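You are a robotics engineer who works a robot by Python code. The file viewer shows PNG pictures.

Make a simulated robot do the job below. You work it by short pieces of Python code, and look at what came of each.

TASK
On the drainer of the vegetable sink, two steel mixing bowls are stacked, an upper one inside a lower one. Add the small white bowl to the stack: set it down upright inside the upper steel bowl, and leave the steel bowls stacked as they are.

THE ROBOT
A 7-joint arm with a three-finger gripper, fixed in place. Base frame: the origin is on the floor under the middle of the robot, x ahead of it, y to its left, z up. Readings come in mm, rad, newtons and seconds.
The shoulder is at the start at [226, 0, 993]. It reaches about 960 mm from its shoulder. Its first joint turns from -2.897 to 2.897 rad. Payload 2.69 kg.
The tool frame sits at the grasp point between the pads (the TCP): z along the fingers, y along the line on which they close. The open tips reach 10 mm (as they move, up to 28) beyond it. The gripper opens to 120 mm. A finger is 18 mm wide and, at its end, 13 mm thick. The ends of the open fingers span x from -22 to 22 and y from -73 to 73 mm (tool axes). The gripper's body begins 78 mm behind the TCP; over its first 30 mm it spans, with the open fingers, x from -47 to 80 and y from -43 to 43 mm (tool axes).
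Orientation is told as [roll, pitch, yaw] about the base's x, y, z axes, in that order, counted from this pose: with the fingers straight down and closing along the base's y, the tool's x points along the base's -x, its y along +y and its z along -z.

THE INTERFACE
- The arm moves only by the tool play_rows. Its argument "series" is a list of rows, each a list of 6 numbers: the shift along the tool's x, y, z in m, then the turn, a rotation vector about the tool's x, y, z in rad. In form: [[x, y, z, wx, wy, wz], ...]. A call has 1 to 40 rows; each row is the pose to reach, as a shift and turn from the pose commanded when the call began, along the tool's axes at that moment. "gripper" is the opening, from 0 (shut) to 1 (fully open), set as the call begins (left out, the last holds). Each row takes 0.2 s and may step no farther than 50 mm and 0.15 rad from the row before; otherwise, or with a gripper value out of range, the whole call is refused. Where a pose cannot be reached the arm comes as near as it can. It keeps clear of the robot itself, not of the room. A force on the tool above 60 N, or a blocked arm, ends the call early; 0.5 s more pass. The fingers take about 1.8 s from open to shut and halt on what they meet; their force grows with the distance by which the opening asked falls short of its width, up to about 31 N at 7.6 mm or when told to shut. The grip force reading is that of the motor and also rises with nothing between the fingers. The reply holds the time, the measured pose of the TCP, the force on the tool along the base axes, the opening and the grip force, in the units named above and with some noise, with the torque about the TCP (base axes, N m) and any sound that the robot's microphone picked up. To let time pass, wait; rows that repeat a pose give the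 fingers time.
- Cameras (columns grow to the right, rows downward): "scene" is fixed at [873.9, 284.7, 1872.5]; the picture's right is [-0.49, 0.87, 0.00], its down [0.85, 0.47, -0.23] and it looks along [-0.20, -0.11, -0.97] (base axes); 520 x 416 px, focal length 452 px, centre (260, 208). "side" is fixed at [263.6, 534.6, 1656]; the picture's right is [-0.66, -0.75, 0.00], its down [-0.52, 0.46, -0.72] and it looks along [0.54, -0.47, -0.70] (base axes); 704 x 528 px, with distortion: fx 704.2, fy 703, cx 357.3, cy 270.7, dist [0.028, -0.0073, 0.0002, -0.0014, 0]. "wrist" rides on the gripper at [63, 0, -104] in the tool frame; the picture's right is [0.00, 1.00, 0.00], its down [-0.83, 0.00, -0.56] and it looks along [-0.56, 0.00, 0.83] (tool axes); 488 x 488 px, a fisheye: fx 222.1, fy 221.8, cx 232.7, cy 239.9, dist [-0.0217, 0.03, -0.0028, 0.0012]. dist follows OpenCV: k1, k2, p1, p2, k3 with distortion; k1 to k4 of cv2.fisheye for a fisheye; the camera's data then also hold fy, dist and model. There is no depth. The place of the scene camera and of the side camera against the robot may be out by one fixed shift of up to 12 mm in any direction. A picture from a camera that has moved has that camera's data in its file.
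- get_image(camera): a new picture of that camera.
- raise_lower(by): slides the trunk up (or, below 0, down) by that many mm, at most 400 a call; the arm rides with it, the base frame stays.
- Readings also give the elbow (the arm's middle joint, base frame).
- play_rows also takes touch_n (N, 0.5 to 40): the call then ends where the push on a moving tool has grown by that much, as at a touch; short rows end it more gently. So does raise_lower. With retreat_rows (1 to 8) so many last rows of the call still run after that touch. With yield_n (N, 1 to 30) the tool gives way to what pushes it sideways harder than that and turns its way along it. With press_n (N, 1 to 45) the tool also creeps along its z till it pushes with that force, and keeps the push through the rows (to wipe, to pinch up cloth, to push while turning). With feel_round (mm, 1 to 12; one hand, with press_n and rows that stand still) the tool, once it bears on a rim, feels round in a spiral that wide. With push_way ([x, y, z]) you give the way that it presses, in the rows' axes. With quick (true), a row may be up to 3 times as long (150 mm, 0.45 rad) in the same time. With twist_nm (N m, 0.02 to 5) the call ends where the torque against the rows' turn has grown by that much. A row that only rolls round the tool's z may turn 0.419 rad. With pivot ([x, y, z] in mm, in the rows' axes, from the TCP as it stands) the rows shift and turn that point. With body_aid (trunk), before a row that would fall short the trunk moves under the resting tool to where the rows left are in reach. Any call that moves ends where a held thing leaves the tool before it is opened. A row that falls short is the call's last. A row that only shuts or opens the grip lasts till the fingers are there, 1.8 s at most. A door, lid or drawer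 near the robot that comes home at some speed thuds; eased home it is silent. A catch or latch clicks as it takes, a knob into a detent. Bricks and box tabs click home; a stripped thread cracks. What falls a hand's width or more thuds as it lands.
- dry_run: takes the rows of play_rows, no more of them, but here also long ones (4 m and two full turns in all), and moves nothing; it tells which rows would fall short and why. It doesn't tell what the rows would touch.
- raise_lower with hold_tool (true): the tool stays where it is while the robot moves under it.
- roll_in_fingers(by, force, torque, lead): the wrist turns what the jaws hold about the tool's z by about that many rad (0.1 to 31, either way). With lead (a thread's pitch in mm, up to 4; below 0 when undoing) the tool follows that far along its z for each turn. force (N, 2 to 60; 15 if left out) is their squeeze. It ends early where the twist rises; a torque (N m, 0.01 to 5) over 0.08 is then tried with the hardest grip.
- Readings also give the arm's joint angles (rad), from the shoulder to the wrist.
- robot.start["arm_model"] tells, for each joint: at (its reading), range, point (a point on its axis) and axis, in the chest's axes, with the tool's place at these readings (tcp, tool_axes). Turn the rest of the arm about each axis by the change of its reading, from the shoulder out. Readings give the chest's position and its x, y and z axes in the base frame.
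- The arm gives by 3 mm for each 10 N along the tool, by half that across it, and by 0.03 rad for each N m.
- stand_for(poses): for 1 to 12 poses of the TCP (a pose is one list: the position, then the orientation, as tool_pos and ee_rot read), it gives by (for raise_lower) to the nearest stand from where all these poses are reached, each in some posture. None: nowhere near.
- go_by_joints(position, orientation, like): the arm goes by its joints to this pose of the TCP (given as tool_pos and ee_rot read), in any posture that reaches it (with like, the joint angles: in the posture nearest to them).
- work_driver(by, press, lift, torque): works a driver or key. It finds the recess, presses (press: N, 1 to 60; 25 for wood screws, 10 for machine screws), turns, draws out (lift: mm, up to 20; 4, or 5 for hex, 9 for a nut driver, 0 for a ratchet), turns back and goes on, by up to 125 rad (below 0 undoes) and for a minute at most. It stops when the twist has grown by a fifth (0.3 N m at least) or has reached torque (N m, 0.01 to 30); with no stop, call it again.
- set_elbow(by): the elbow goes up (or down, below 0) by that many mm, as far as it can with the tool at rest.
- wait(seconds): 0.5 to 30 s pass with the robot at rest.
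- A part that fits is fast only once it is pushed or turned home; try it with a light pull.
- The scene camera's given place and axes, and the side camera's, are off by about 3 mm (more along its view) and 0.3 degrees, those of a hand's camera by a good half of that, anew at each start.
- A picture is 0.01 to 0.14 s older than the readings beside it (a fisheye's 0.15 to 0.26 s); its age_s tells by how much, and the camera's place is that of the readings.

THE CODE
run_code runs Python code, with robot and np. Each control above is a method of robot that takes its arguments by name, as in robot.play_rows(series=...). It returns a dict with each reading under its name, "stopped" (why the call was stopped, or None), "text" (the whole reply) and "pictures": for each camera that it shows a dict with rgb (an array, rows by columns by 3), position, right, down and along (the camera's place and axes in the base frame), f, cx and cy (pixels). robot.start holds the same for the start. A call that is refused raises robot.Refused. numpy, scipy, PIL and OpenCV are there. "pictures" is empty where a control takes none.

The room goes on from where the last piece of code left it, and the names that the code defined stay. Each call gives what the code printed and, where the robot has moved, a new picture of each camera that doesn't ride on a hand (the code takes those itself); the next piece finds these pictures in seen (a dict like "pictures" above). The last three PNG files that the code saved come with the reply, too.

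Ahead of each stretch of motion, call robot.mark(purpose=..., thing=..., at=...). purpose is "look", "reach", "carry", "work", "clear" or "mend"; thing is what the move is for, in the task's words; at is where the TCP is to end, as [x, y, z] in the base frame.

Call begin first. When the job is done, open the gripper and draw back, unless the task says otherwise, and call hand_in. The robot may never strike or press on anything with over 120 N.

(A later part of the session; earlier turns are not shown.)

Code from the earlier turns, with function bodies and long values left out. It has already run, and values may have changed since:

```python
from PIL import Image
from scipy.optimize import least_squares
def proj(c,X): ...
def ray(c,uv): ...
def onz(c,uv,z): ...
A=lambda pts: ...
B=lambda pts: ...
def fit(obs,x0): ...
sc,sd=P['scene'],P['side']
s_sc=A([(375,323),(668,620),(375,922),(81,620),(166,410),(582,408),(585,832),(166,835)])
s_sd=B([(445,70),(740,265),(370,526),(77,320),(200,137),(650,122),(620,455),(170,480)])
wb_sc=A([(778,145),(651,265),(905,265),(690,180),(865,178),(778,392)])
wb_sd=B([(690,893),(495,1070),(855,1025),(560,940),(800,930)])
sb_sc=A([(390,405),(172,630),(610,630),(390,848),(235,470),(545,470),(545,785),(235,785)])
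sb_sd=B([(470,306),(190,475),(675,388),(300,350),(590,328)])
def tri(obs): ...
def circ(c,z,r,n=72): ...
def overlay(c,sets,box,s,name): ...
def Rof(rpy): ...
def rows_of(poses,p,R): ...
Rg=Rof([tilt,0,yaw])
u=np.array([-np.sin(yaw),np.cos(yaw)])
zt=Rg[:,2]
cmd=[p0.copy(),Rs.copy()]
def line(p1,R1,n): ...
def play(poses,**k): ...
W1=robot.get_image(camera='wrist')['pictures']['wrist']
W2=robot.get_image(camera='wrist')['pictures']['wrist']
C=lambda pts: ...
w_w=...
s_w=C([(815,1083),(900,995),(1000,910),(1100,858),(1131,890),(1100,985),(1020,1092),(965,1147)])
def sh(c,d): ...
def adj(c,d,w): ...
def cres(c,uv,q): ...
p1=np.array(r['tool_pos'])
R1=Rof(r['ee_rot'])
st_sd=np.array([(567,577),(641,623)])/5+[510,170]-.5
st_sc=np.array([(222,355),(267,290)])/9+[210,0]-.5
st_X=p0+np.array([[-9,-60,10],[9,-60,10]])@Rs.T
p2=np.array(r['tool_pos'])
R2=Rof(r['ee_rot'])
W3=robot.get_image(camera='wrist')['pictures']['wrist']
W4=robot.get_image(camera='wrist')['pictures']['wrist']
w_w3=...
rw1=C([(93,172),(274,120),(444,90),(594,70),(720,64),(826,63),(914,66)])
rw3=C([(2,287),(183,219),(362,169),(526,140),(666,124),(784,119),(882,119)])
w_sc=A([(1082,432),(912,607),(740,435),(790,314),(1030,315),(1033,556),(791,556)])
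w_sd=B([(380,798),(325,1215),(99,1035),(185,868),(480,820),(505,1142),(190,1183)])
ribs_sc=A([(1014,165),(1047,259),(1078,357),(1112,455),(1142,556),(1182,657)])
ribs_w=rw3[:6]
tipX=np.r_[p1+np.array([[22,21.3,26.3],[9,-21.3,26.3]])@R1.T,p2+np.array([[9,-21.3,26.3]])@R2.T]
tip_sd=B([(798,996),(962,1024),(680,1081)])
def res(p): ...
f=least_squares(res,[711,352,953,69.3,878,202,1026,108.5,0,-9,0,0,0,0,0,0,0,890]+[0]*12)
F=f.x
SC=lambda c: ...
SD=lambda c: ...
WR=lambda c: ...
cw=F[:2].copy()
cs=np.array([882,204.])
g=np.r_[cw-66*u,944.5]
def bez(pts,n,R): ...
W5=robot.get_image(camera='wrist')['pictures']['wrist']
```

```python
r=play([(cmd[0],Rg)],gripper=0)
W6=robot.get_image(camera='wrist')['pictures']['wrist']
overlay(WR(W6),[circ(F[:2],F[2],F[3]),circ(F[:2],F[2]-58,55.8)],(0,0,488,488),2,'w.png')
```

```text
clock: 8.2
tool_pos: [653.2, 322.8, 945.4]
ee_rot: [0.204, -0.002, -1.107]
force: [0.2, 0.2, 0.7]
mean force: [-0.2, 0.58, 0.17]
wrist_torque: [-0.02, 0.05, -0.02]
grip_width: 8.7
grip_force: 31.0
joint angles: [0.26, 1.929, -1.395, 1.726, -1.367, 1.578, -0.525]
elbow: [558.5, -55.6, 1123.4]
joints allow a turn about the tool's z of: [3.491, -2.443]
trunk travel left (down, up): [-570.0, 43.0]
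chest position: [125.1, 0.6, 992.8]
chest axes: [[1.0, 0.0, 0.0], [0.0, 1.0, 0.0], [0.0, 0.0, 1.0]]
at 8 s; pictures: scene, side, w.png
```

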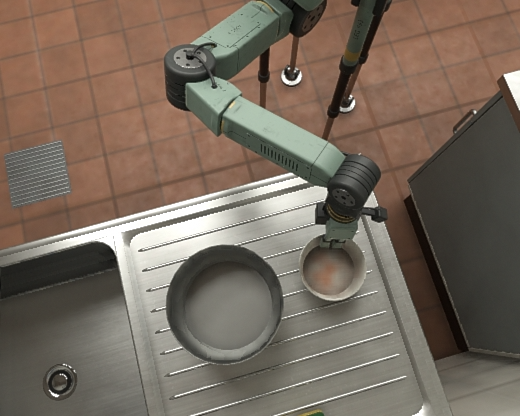

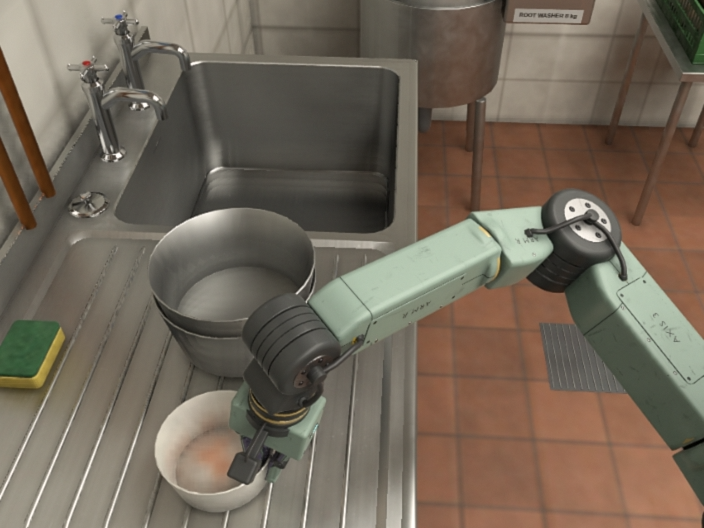

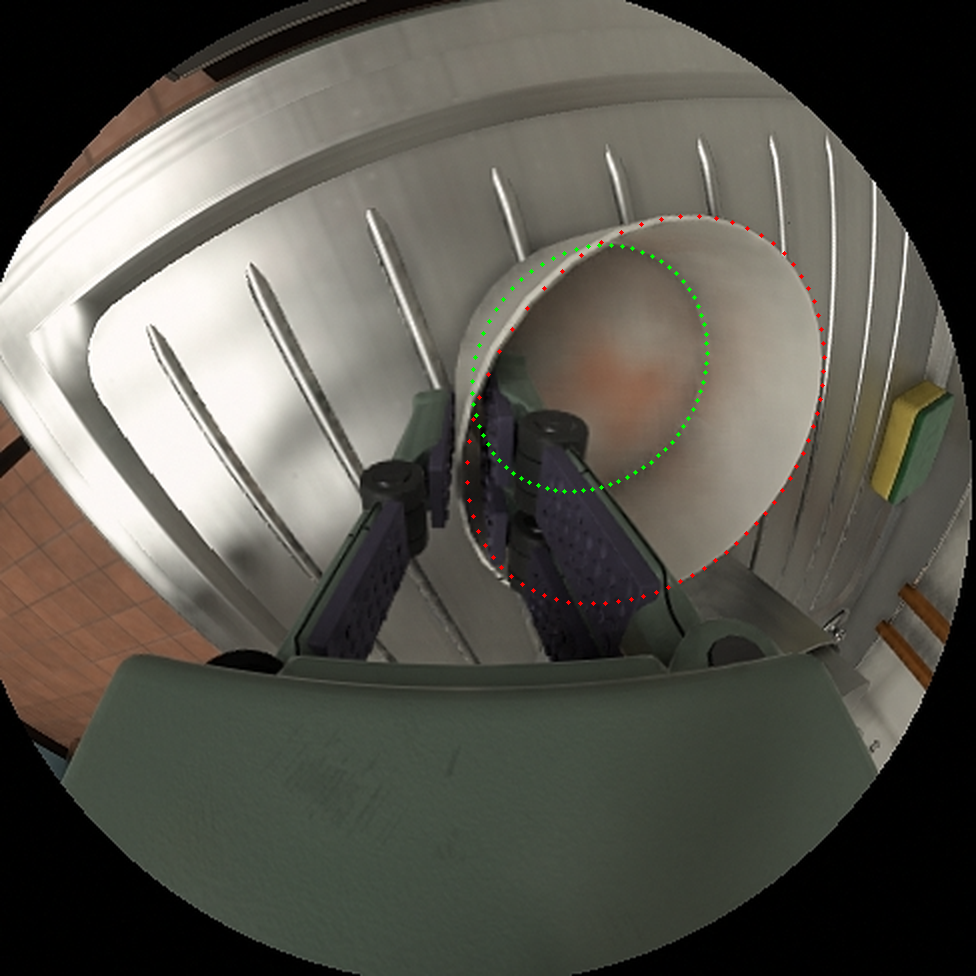

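```python
place=np.r_[cs-63*u,944.5+(927-890.5)]
robot.mark(purpose='carry',thing='small white bowl',at=[float(a) for a in place])
top=np.r_[g[:2]+[12,-10],1112]
print(robot.dry_run(series=rows_of([(top,Rg),(np.r_[(top[:2]+place[:2])/2,1122],Rg),(np.r_[place[:2],1112],Rg),(place,Rg)],*cmd))['text'])
r=play(bez([cmd[0],g+[0,0,70],g+[0,0,130],top],10,Rg))
W7=robot.get_image(camera='wrist')['pictures']['wrist']
dd=np.array(r['tool_pos'])-[653.2,322.8,945.4]
overlay(WR(W7),[circ(F[:2],F[2],F[3])+dd,circ(F[:2],F[2]-58,55.8)+dd,circ(F[4:6],F[6],F[7])],(0,0,488,488),2,'w.png')
overlay(SD(robot.get_image(camera='side')['pictures']['side']),[circ(F[:2],F[2],F[3])+dd,circ(F[:2],F[2]-62,57.5)+dd,circ(F[4:6],F[6],F[7])],(90,170,370,470),4,'b.png')
```

```text
every row is in reach
clock: 10.5
tool_pos: [666.3, 313.8, 1112.7]
ee_rot: [0.204, -0.002, -1.107]
force: [0.5, 0.8, -1.3]
wrist_torque: [-0.03, 0.07, 0.02]
grip_width: 8.7
grip_force: 30.9
joint angles: [0.188, 2.129, -1.248, 1.363, -1.215, 1.822, -0.716]
elbow: [523.0, -25.1, 1192.5]
joints allow a turn about the tool's z of: [3.665, -2.269]
trunk travel left (down, up): [-570.0, 43.0]
chest position: [125.1, 0.6, 992.8]
chest axes: [[1.0, 0.0, 0.0], [0.0, 1.0, 0.0], [0.0, 0.0, 1.0]]
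at 11 s; pictures: scene, side, w.png, b.png
```

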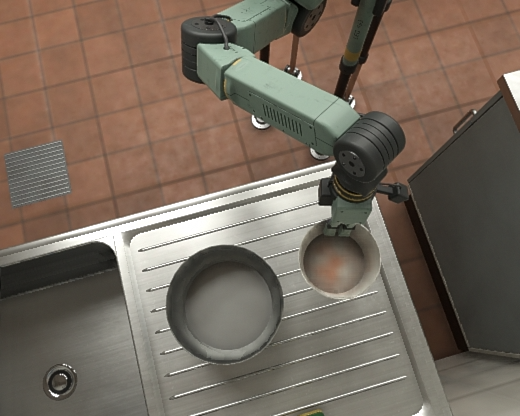

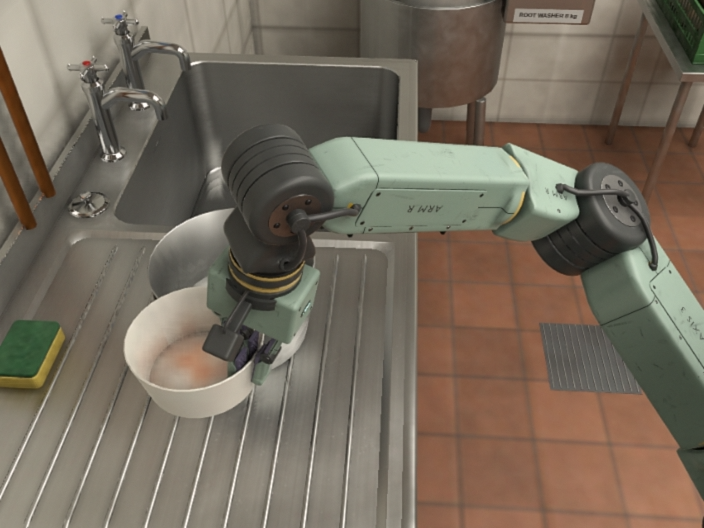

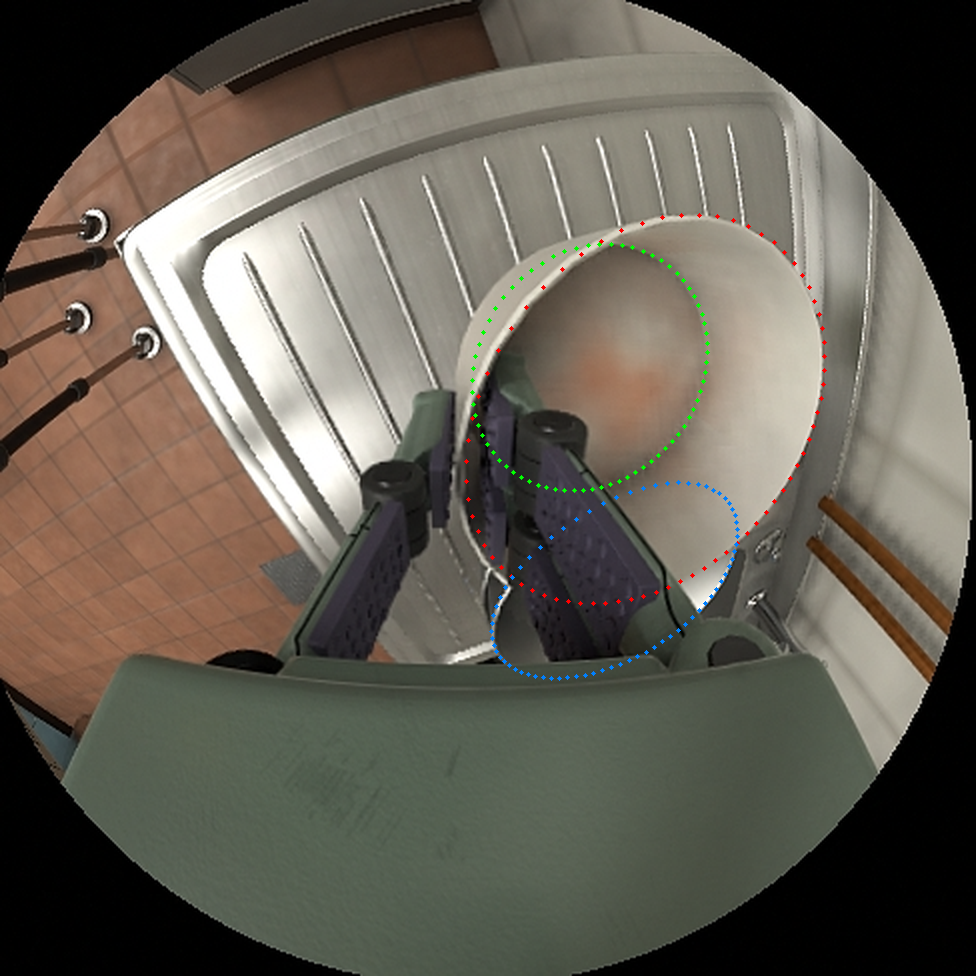

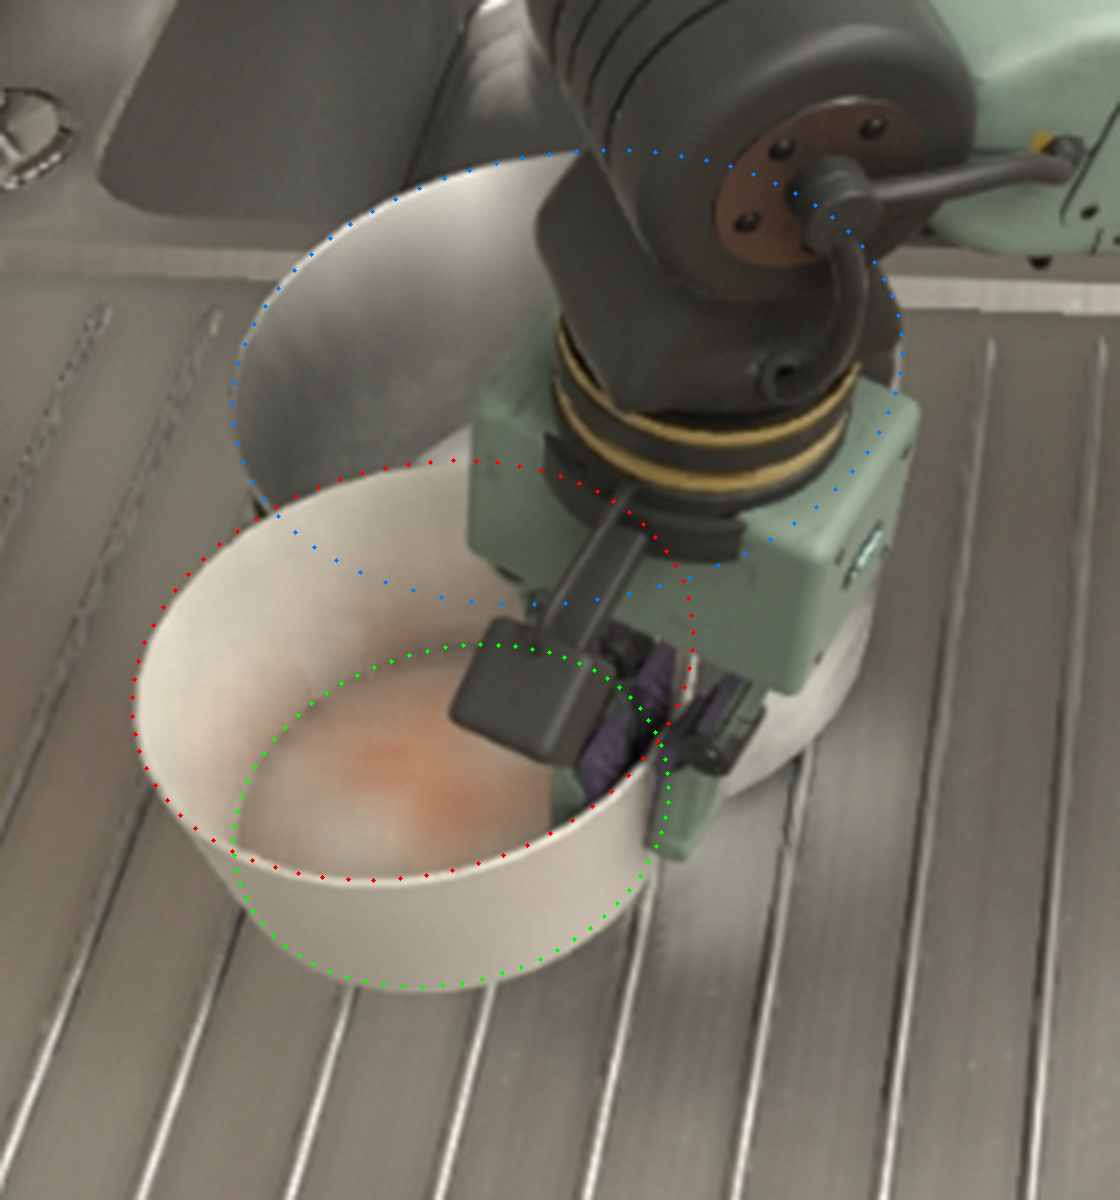

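```python
def toolpt(c,p,R,uv,x):
    o=R.T@(c['position']-p);d=ray(c,uv)@R
    return (o+d*((x-o[0])/d[:,0])[:,None]).round(1)
D=lambda pts:np.array(pts,float)/2-.5
p7=np.array(r['tool_pos']);R7=Rof(r['ee_rot'])
for x in (9,5):
    print('closed',toolpt(WR(W7),p7,R7,D([(360,480),(360,515),(320,582),(281,655),(208,663)]),x))
    print('42mm',toolpt(WR(W1),p1,R1,D([(291,480),(297,505),(278,580),(259,650)]),x))
for off in (63,60,57,55):
    pl=np.r_[cs-off*u,981];print(off,(Rg.T@(np.r_[cs-107.5*u,1027]-pl)).round(1))
```

```text
closed [[  9.  -25.4 -26.7]
 [  9.  -22.9 -39. ]
 [  9.  -26.3 -57.3]
 [  9.  -28.7 -72.5]
 [  9.  -40.1 -75.8]]
42mm [[  9.  -40.2 -28.9]
 [  9.  -35.6 -38.2]
 [  9.  -32.4 -59.6]
 [  9.  -30.9 -74.2]]
closed [[  5.  -27.2 -20.7]
 [  5.  -24.5 -33.9]
 [  5.  -28.1 -53.6]
 [  5.  -30.7 -69.9]
 [  5.  -43.  -73.6]]
42mm [[  5.  -43.2 -22.8]
 [  5.  -38.2 -32.9]
 [  5.  -34.8 -55.9]
 [  5.  -33.2 -71.7]]
63 [ -0.  -34.2 -54.1]
60 [ -0.  -37.1 -54.7]
57 [ -0.  -40.1 -55.3]
55 [ -0.  -42.  -55.7]
at 11 s; pictures: none, as the robot has not moved
```

```python
place=np.r_[cs-59*u,981.]
robot.mark(purpose='carry',thing='small white bowl',at=[float(a) for a in place])
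over=np.r_[place[:2],1100]
r=play(bez([cmd[0],cmd[0]+[40,-33,14],np.r_[place[:2]+[-15,12],1128],over],11,Rg))
W8=robot.get_image(camera='wrist')['pictures']['wrist']
dd=np.array(r['tool_pos'])-[653.2,322.8,945.4]
overlay(WR(W8),[circ(F[:2],F[2],F[3])+dd,circ(cs,927,90),circ(F[4:6],F[6],F[7])],(0,0,488,488),2,'w.png')
overlay(SC(robot.get_image(camera='scene')['pictures']['scene']),[circ(F[:2],F[2],F[3])+dd,circ(F[:2],F[2]-58,55.8)+dd,circ(F[4:6],F[6],F[7])],(140,200,320,380),5,'a.png')
```

```text
clock: 13.2
tool_pos: [828.5, 175.8, 1099.0]
ee_rot: [0.204, -0.002, -1.107]
force: [0.4, -0.7, -1.7]
wrist_torque: [0.02, 0.04, 0.0]
grip_width: 8.7
grip_force: 30.6
joint angles: [0.271, 2.046, -1.332, 0.951, -1.361, 1.831, -1.255]
elbow: [537.5, -51.7, 1164.4]
joints allow a turn about the tool's z of: [4.189, -1.745]
trunk travel left (down, up): [-570.0, 43.0]
chest position: [125.1, 0.6, 992.8]
chest axes: [[1.0, 0.0, -0.0001], [0.0, 1.0, 0.0], [0.0001, 0.0, 1.0]]
at 13 s; pictures: scene, side, w.png, a.png
```

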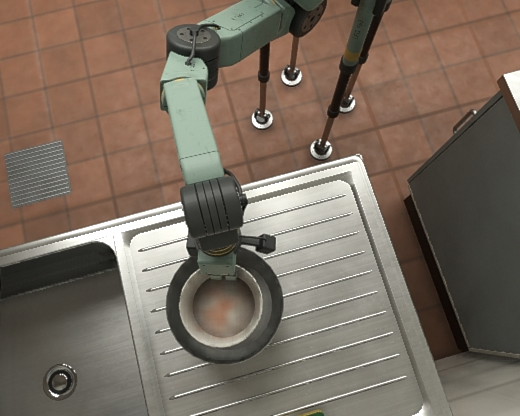

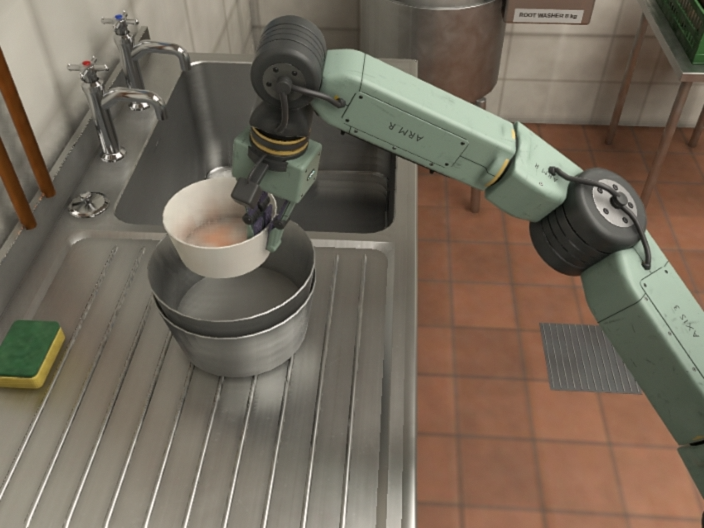

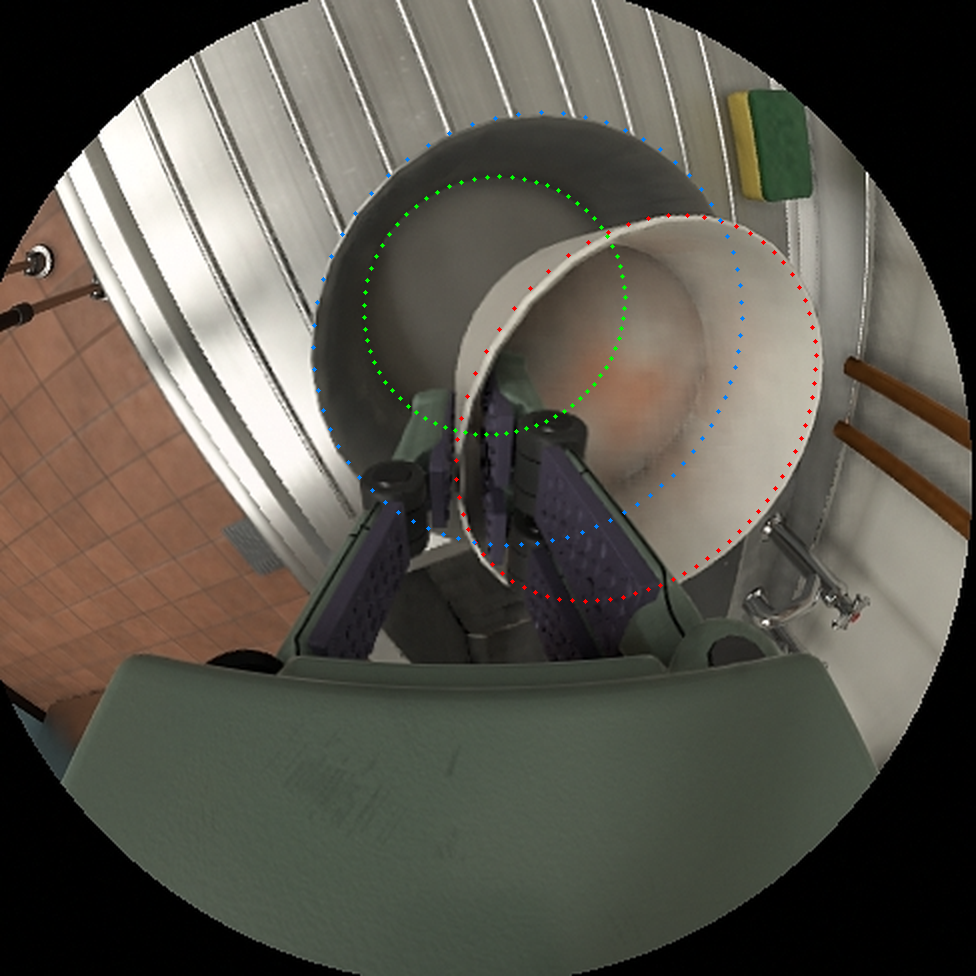

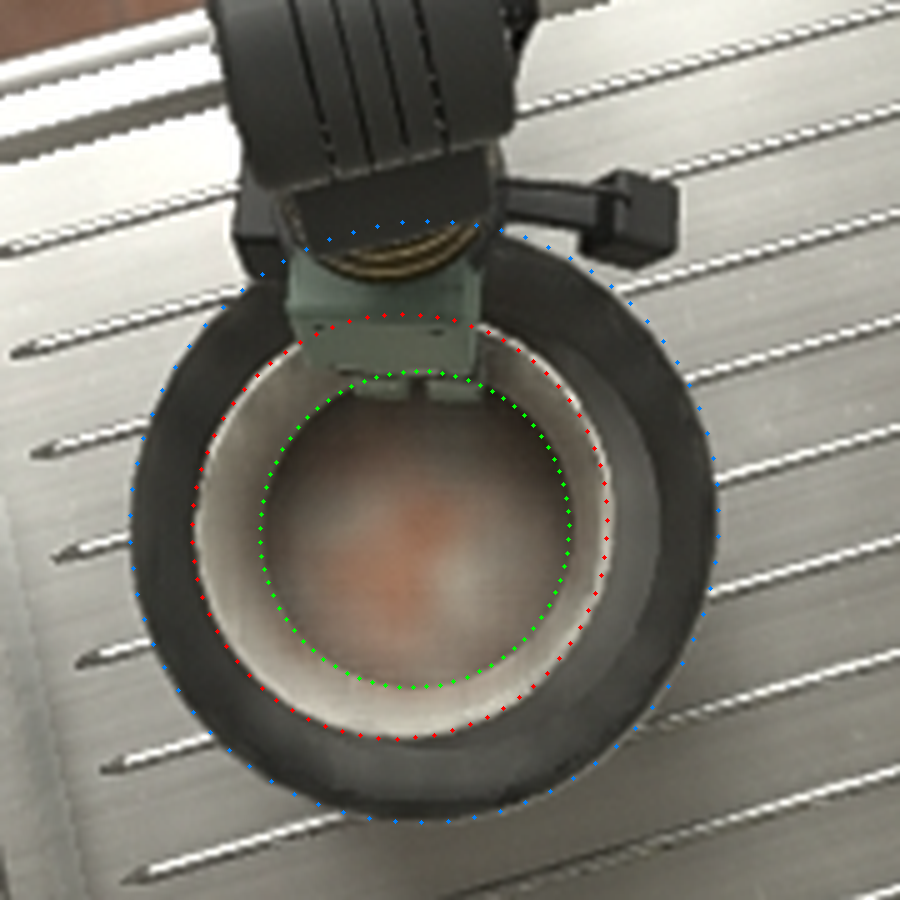

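```python
r=play(line(np.r_[place[:2],994.],Rg,8))
if not r['stopped']:
    r=play([(np.r_[place[:2],z],Rg) for z in np.arange(992,972,-2.)],touch_n=2.5)
W9=robot.get_image(camera='wrist')['pictures']['wrist']
dd=np.array(r['tool_pos'])-[653.2,322.8,945.4]
overlay(WR(W9),[circ(F[:2],F[2],F[3])+dd,circ(cs,927,90),circ(F[4:6],F[6],F[7])],(0,0,488,488),2,'w.png')
overlay(SD(robot.get_image(camera='side')['pictures']['side']),[circ(F[:2],F[2],F[3],36)+dd,circ(F[4:6],F[6],F[7],36)],(120,150,360,400),4,'b.png')
```

```text
clock: 15.0
tool_pos: [827.9, 175.9, 994.1]
ee_rot: [0.204, -0.002, -1.107]
force: [-0.6, -0.2, 0.0]
wrist_torque: [-0.06, 0.05, 0.03]
grip_width: 8.7
grip_force: 31.3
joint angles: [0.394, 1.897, -1.372, 1.25, -1.405, 1.672, -1.127]
elbow: [551.9, -99.7, 1114.3]
joints allow a turn about the tool's z of: [4.189, -1.745]
trunk travel left (down, up): [-570.0, 43.0]
chest position: [125.2, 0.6, 992.8]
chest axes: [[1.0, 0.0, -0.0002], [0.0, 1.0, 0.0], [0.0002, 0.0, 1.0]]
clock: 17.2
tool_pos: [829.5, 176.5, 983.0]
ee_rot: [0.206, -0.002, -1.105]
force: [0.3, -1.0, 1.0]
wrist_torque: [-0.03, 0.02, -0.03]
grip_width: 8.7
grip_force: 31.2
joint angles: [0.401, 1.883, -1.381, 1.269, -1.414, 1.655, -1.119]
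elbow: [553.8, -103.2, 1110.6]
joints allow a turn about the tool's z of: [4.189, -1.745]
trunk travel left (down, up): [-569.0, 44.0]
chest position: [125.0, 0.6, 992.9]
chest axes: [[1.0, 0.0, 0.0001], [0.0, 1.0, 0.0], [-0.0001, 0.0, 1.0]]
stopped in row 8: the force on the tool changed by as much as was asked; the commanded pose now lies on the row's line, as far along as the tool got
at 17 s; pictures: scene, side, w.png, b.png
```

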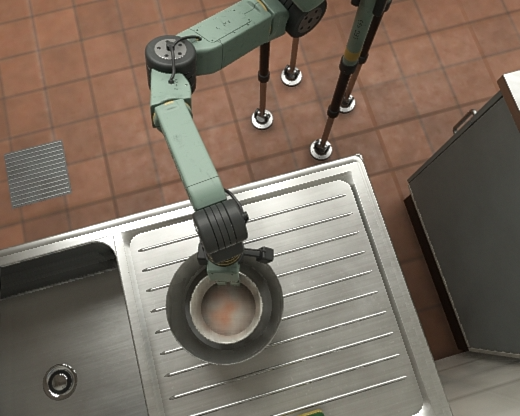

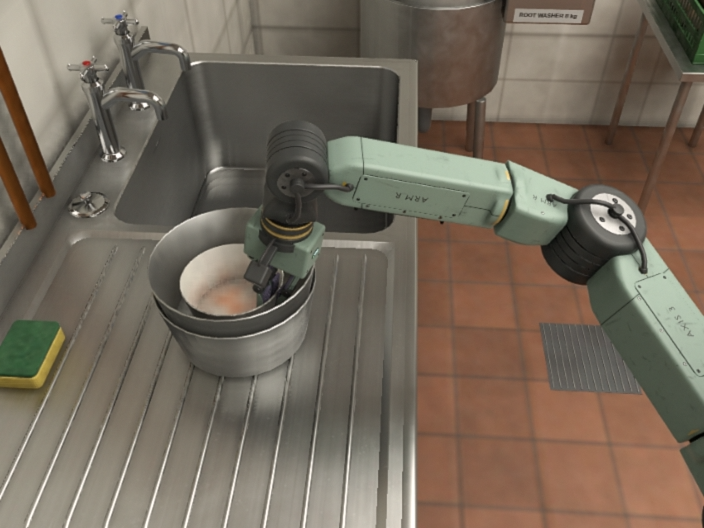

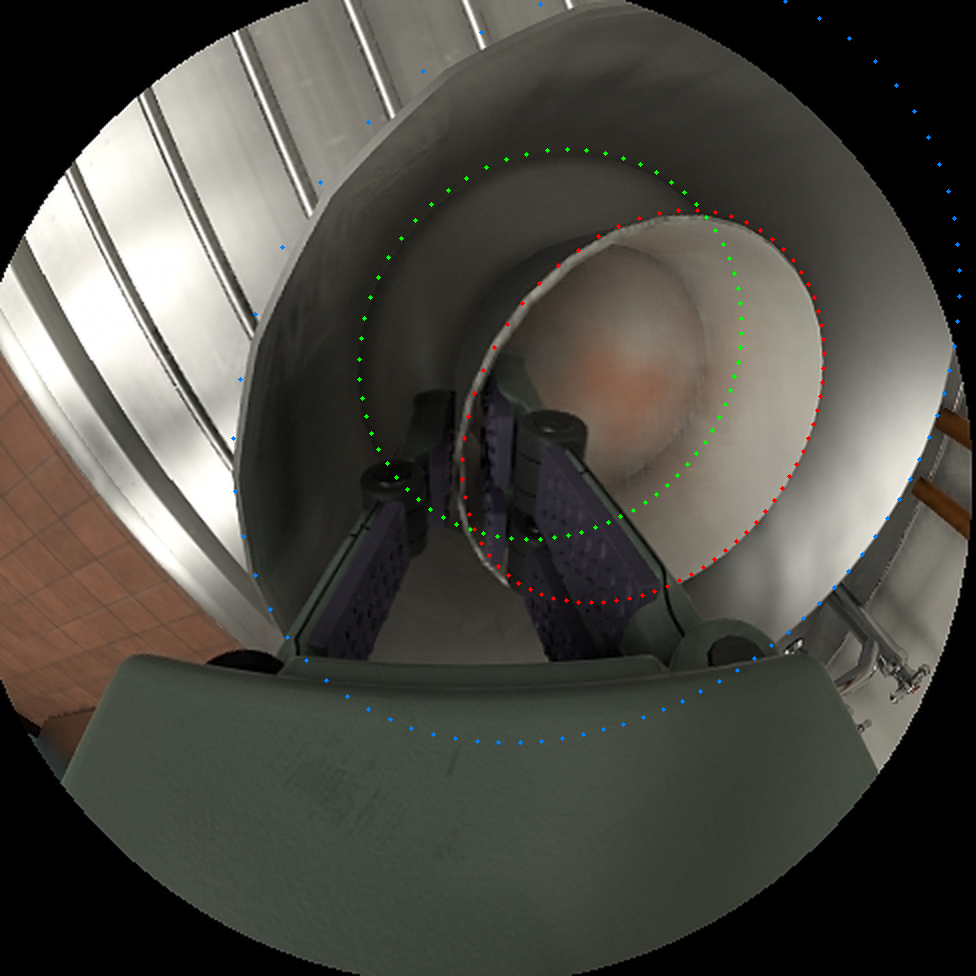

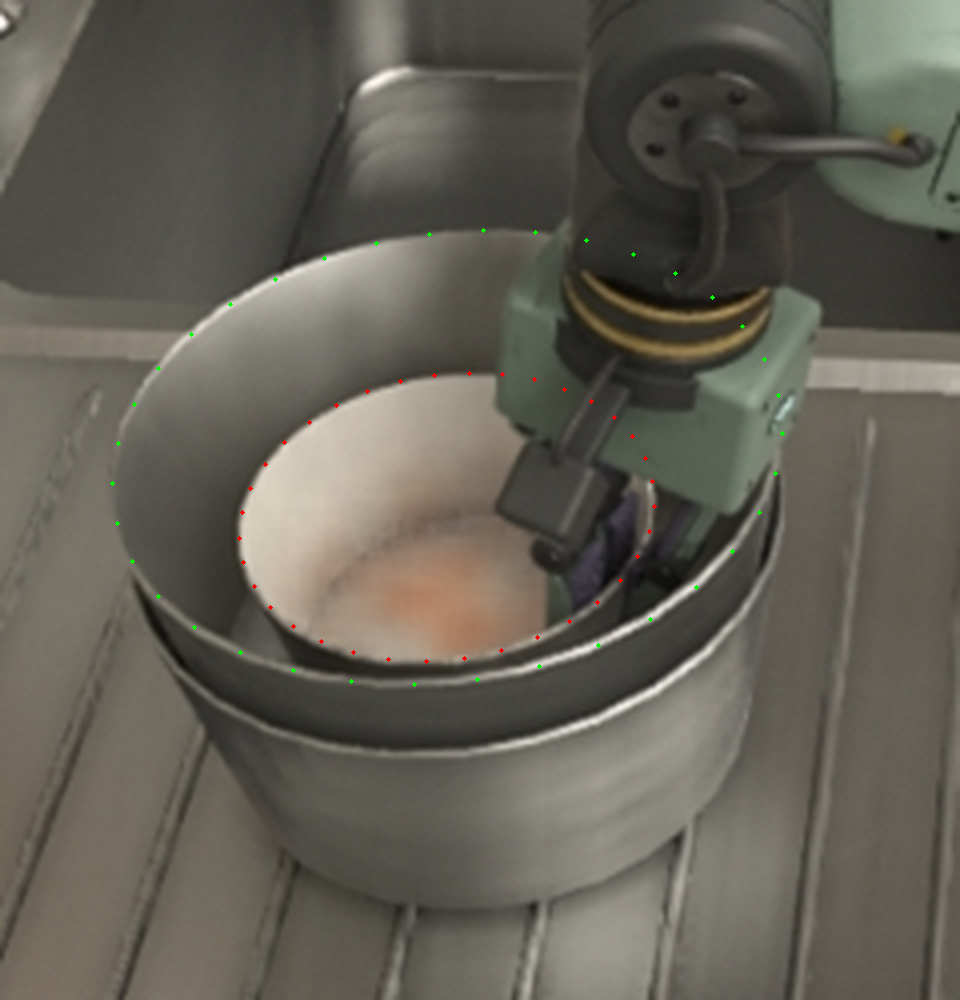

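```python
cmd[0]=np.r_[place[:2],r['tool_pos'][2]];cmd[1]=Rg
a0=cmd[0].copy();a1=a0-40*zt+np.r_[-4*u,55];end=a1+np.r_[-70*u,60]
robot.mark(purpose='clear',thing='small white bowl',at=[float(a) for a in end])
print(robot.dry_run(series=rows_of([(a1,Rg),(end,Rg)],*cmd))['text'])
r=play([(a0,Rg)],gripper=0.185)
if not r['stopped'] and r['grip_width']>18:
    r=play([(a0-6*zt,Rg),(a0-20*zt,Rg),(a0-40*zt,Rg),(a0-40*zt+np.r_[-2*u,27],Rg),(a1,Rg)])
    if not r['stopped']:
        r=play(bez([a1,a1+np.r_[-10*u,35],end],7,Rg),gripper=1)
sdF=robot.get_image(camera='side')['pictures']['side'];scF=robot.get_image(camera='scene')['pictures']['scene']
overlay(SD(sdF),[circ(F[:2],F[2],F[3],36)+dd,circ(F[4:6],F[6],F[7],36)],(120,150,360,400),4,'b.png')
overlay(SC(scF),[circ(F[:2],F[2],F[3],36)+dd,circ(F[4:6],F[6],F[7],36)],(140,200,320,380),5,'a.png')
```

```text
every row is in reach
clock: 17.9
tool_pos: [829.4, 176.6, 982.6]
ee_rot: [0.206, -0.002, -1.105]
force: [-0.5, 0.2, -0.5]
mean force: [0.42, 0.22, 0.68]
wrist_torque: [0.04, -0.02, 0.0]
grip_width: 22.3
grip_force: 0.1
joint angles: [0.401, 1.883, -1.381, 1.271, -1.414, 1.655, -1.119]
elbow: [553.8, -103.2, 1110.6]
joints allow a turn about the tool's z of: [4.189, -1.745]
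trunk travel left (down, up): [-569.0, 44.0]
chest position: [125.1, 0.6, 992.8]
chest axes: [[1.0, 0.0, 0.0], [0.0, 1.0, 0.0], [0.0, 0.0, 1.0]]
clock: 19.4
tool_pos: [819.2, 171.0, 1076.1]
ee_rot: [0.206, 0.0, -1.105]
force: [0.7, 0.4, 0.5]
wrist_torque: [-0.03, -0.02, -0.03]
grip_width: 22.3
grip_force: 0.0
joint angles: [0.351, 2.014, -1.318, 1.101, -1.346, 1.787, -1.189]
elbow: [539.4, -81.3, 1155.7]
joints allow a turn about the tool's z of: [4.189, -1.745]
trunk travel left (down, up): [-569.0, 44.0]
chest position: [125.2, 0.6, 992.8]
chest axes: [[1.0, 0.0, -0.0001], [0.0, 1.0, 0.0001], [0.0001, -0.0001, 1.0]]
clock: 21.2
tool_pos: [755.4, 139.0, 1136.9]
ee_rot: [0.21, -0.001, -1.101]
force: [-0.1, -0.4, 0.0]
wrist_torque: [-0.01, 0.0, -0.04]
grip_width: 119.8
grip_force: 0.0
joint angles: [0.508, 2.096, -1.182, 1.255, -1.237, 1.871, -1.117]
elbow: [508.1, -119.8, 1187.3]
joints allow a turn about the tool's z of: [4.014, -1.92]
trunk travel left (down, up): [-569.0, 44.0]
chest position: [125.1, 0.6, 992.8]
chest axes: [[1.0, 0.0, 0.0], [0.0, 1.0, -0.0001], [0.0, 0.0001, 1.0]]
at 21 s; pictures: scene, side, b.png, a.png
```

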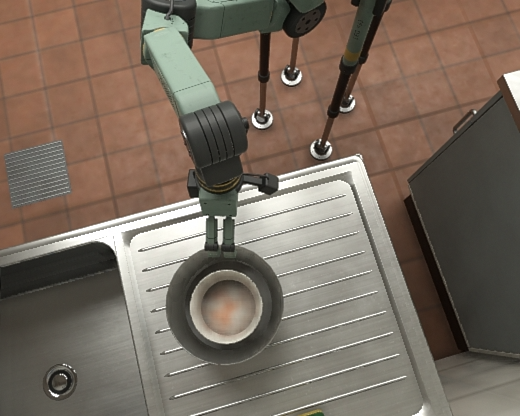

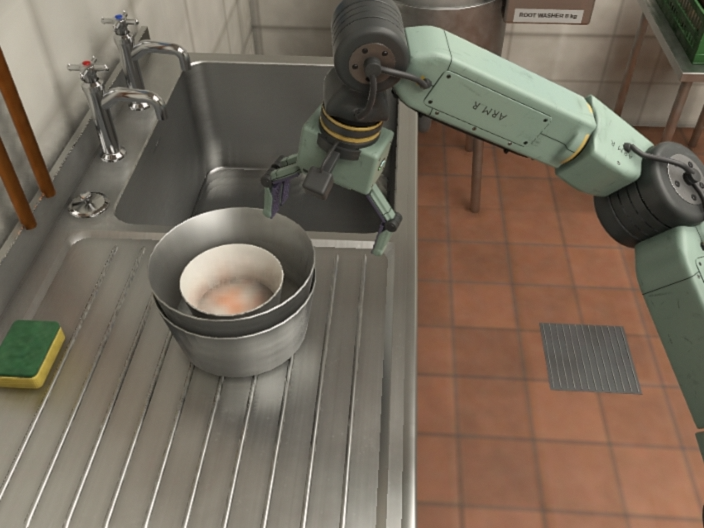

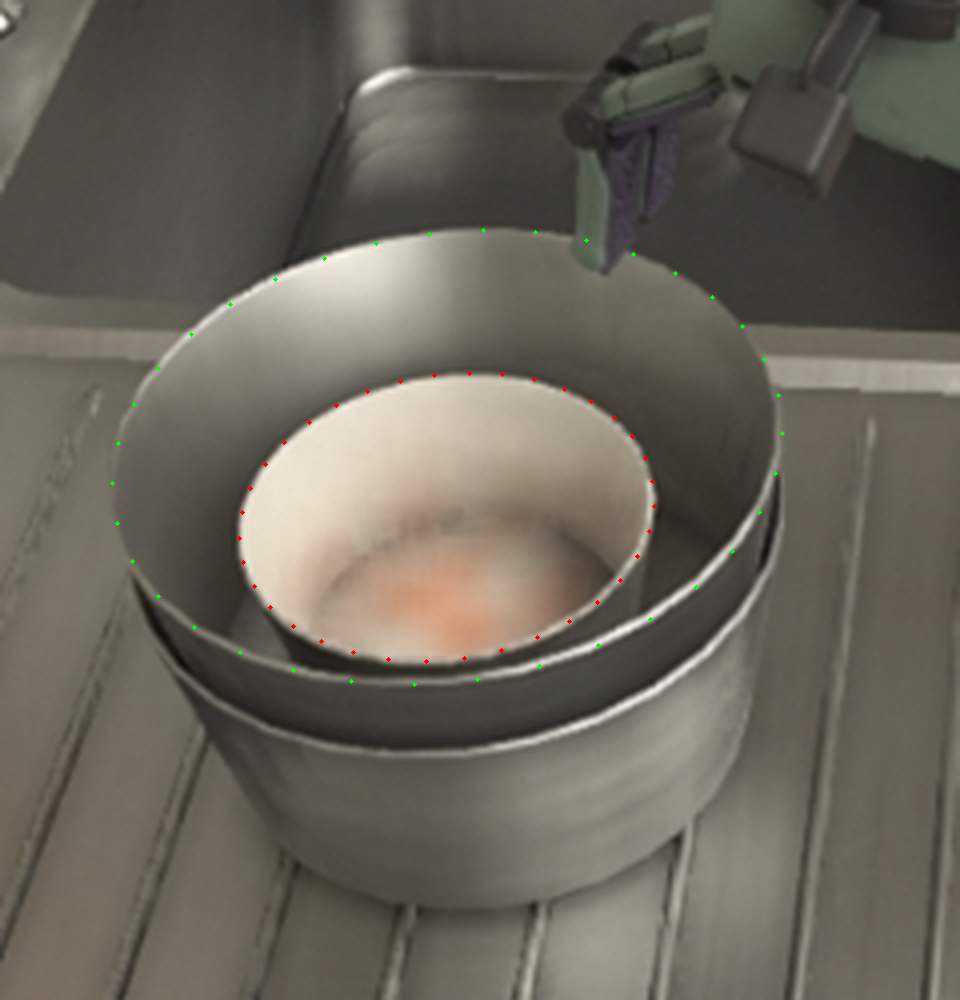

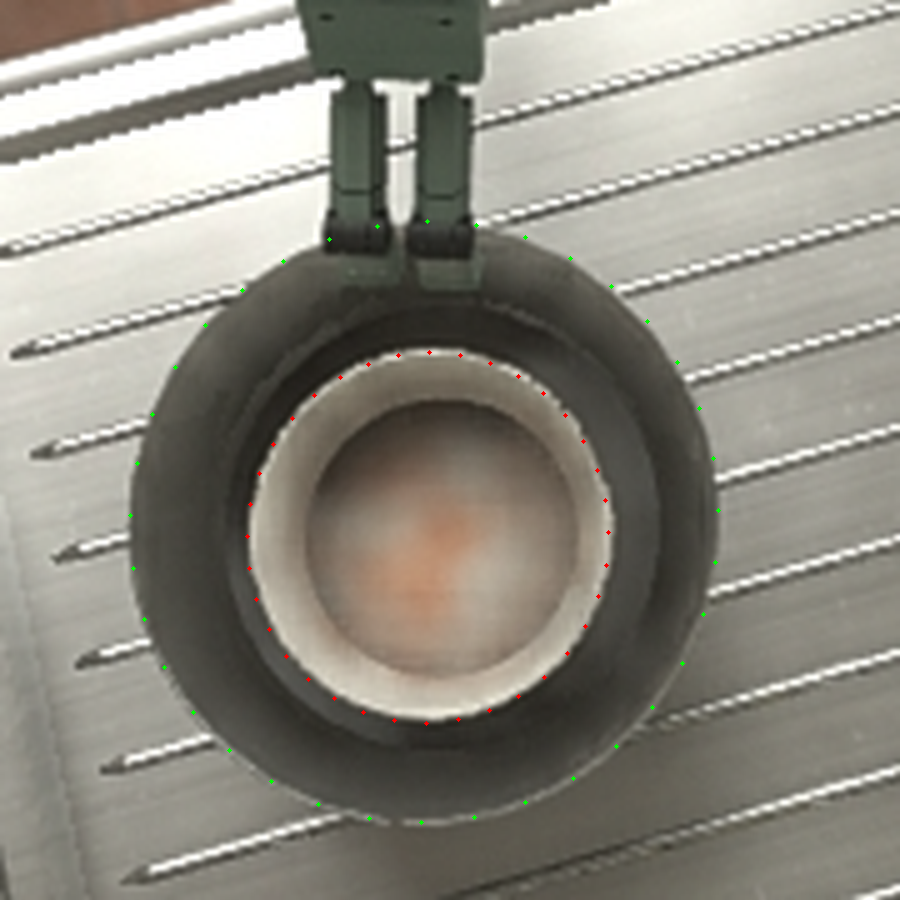

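Request:
hand_in()

```text
Handed in.
```

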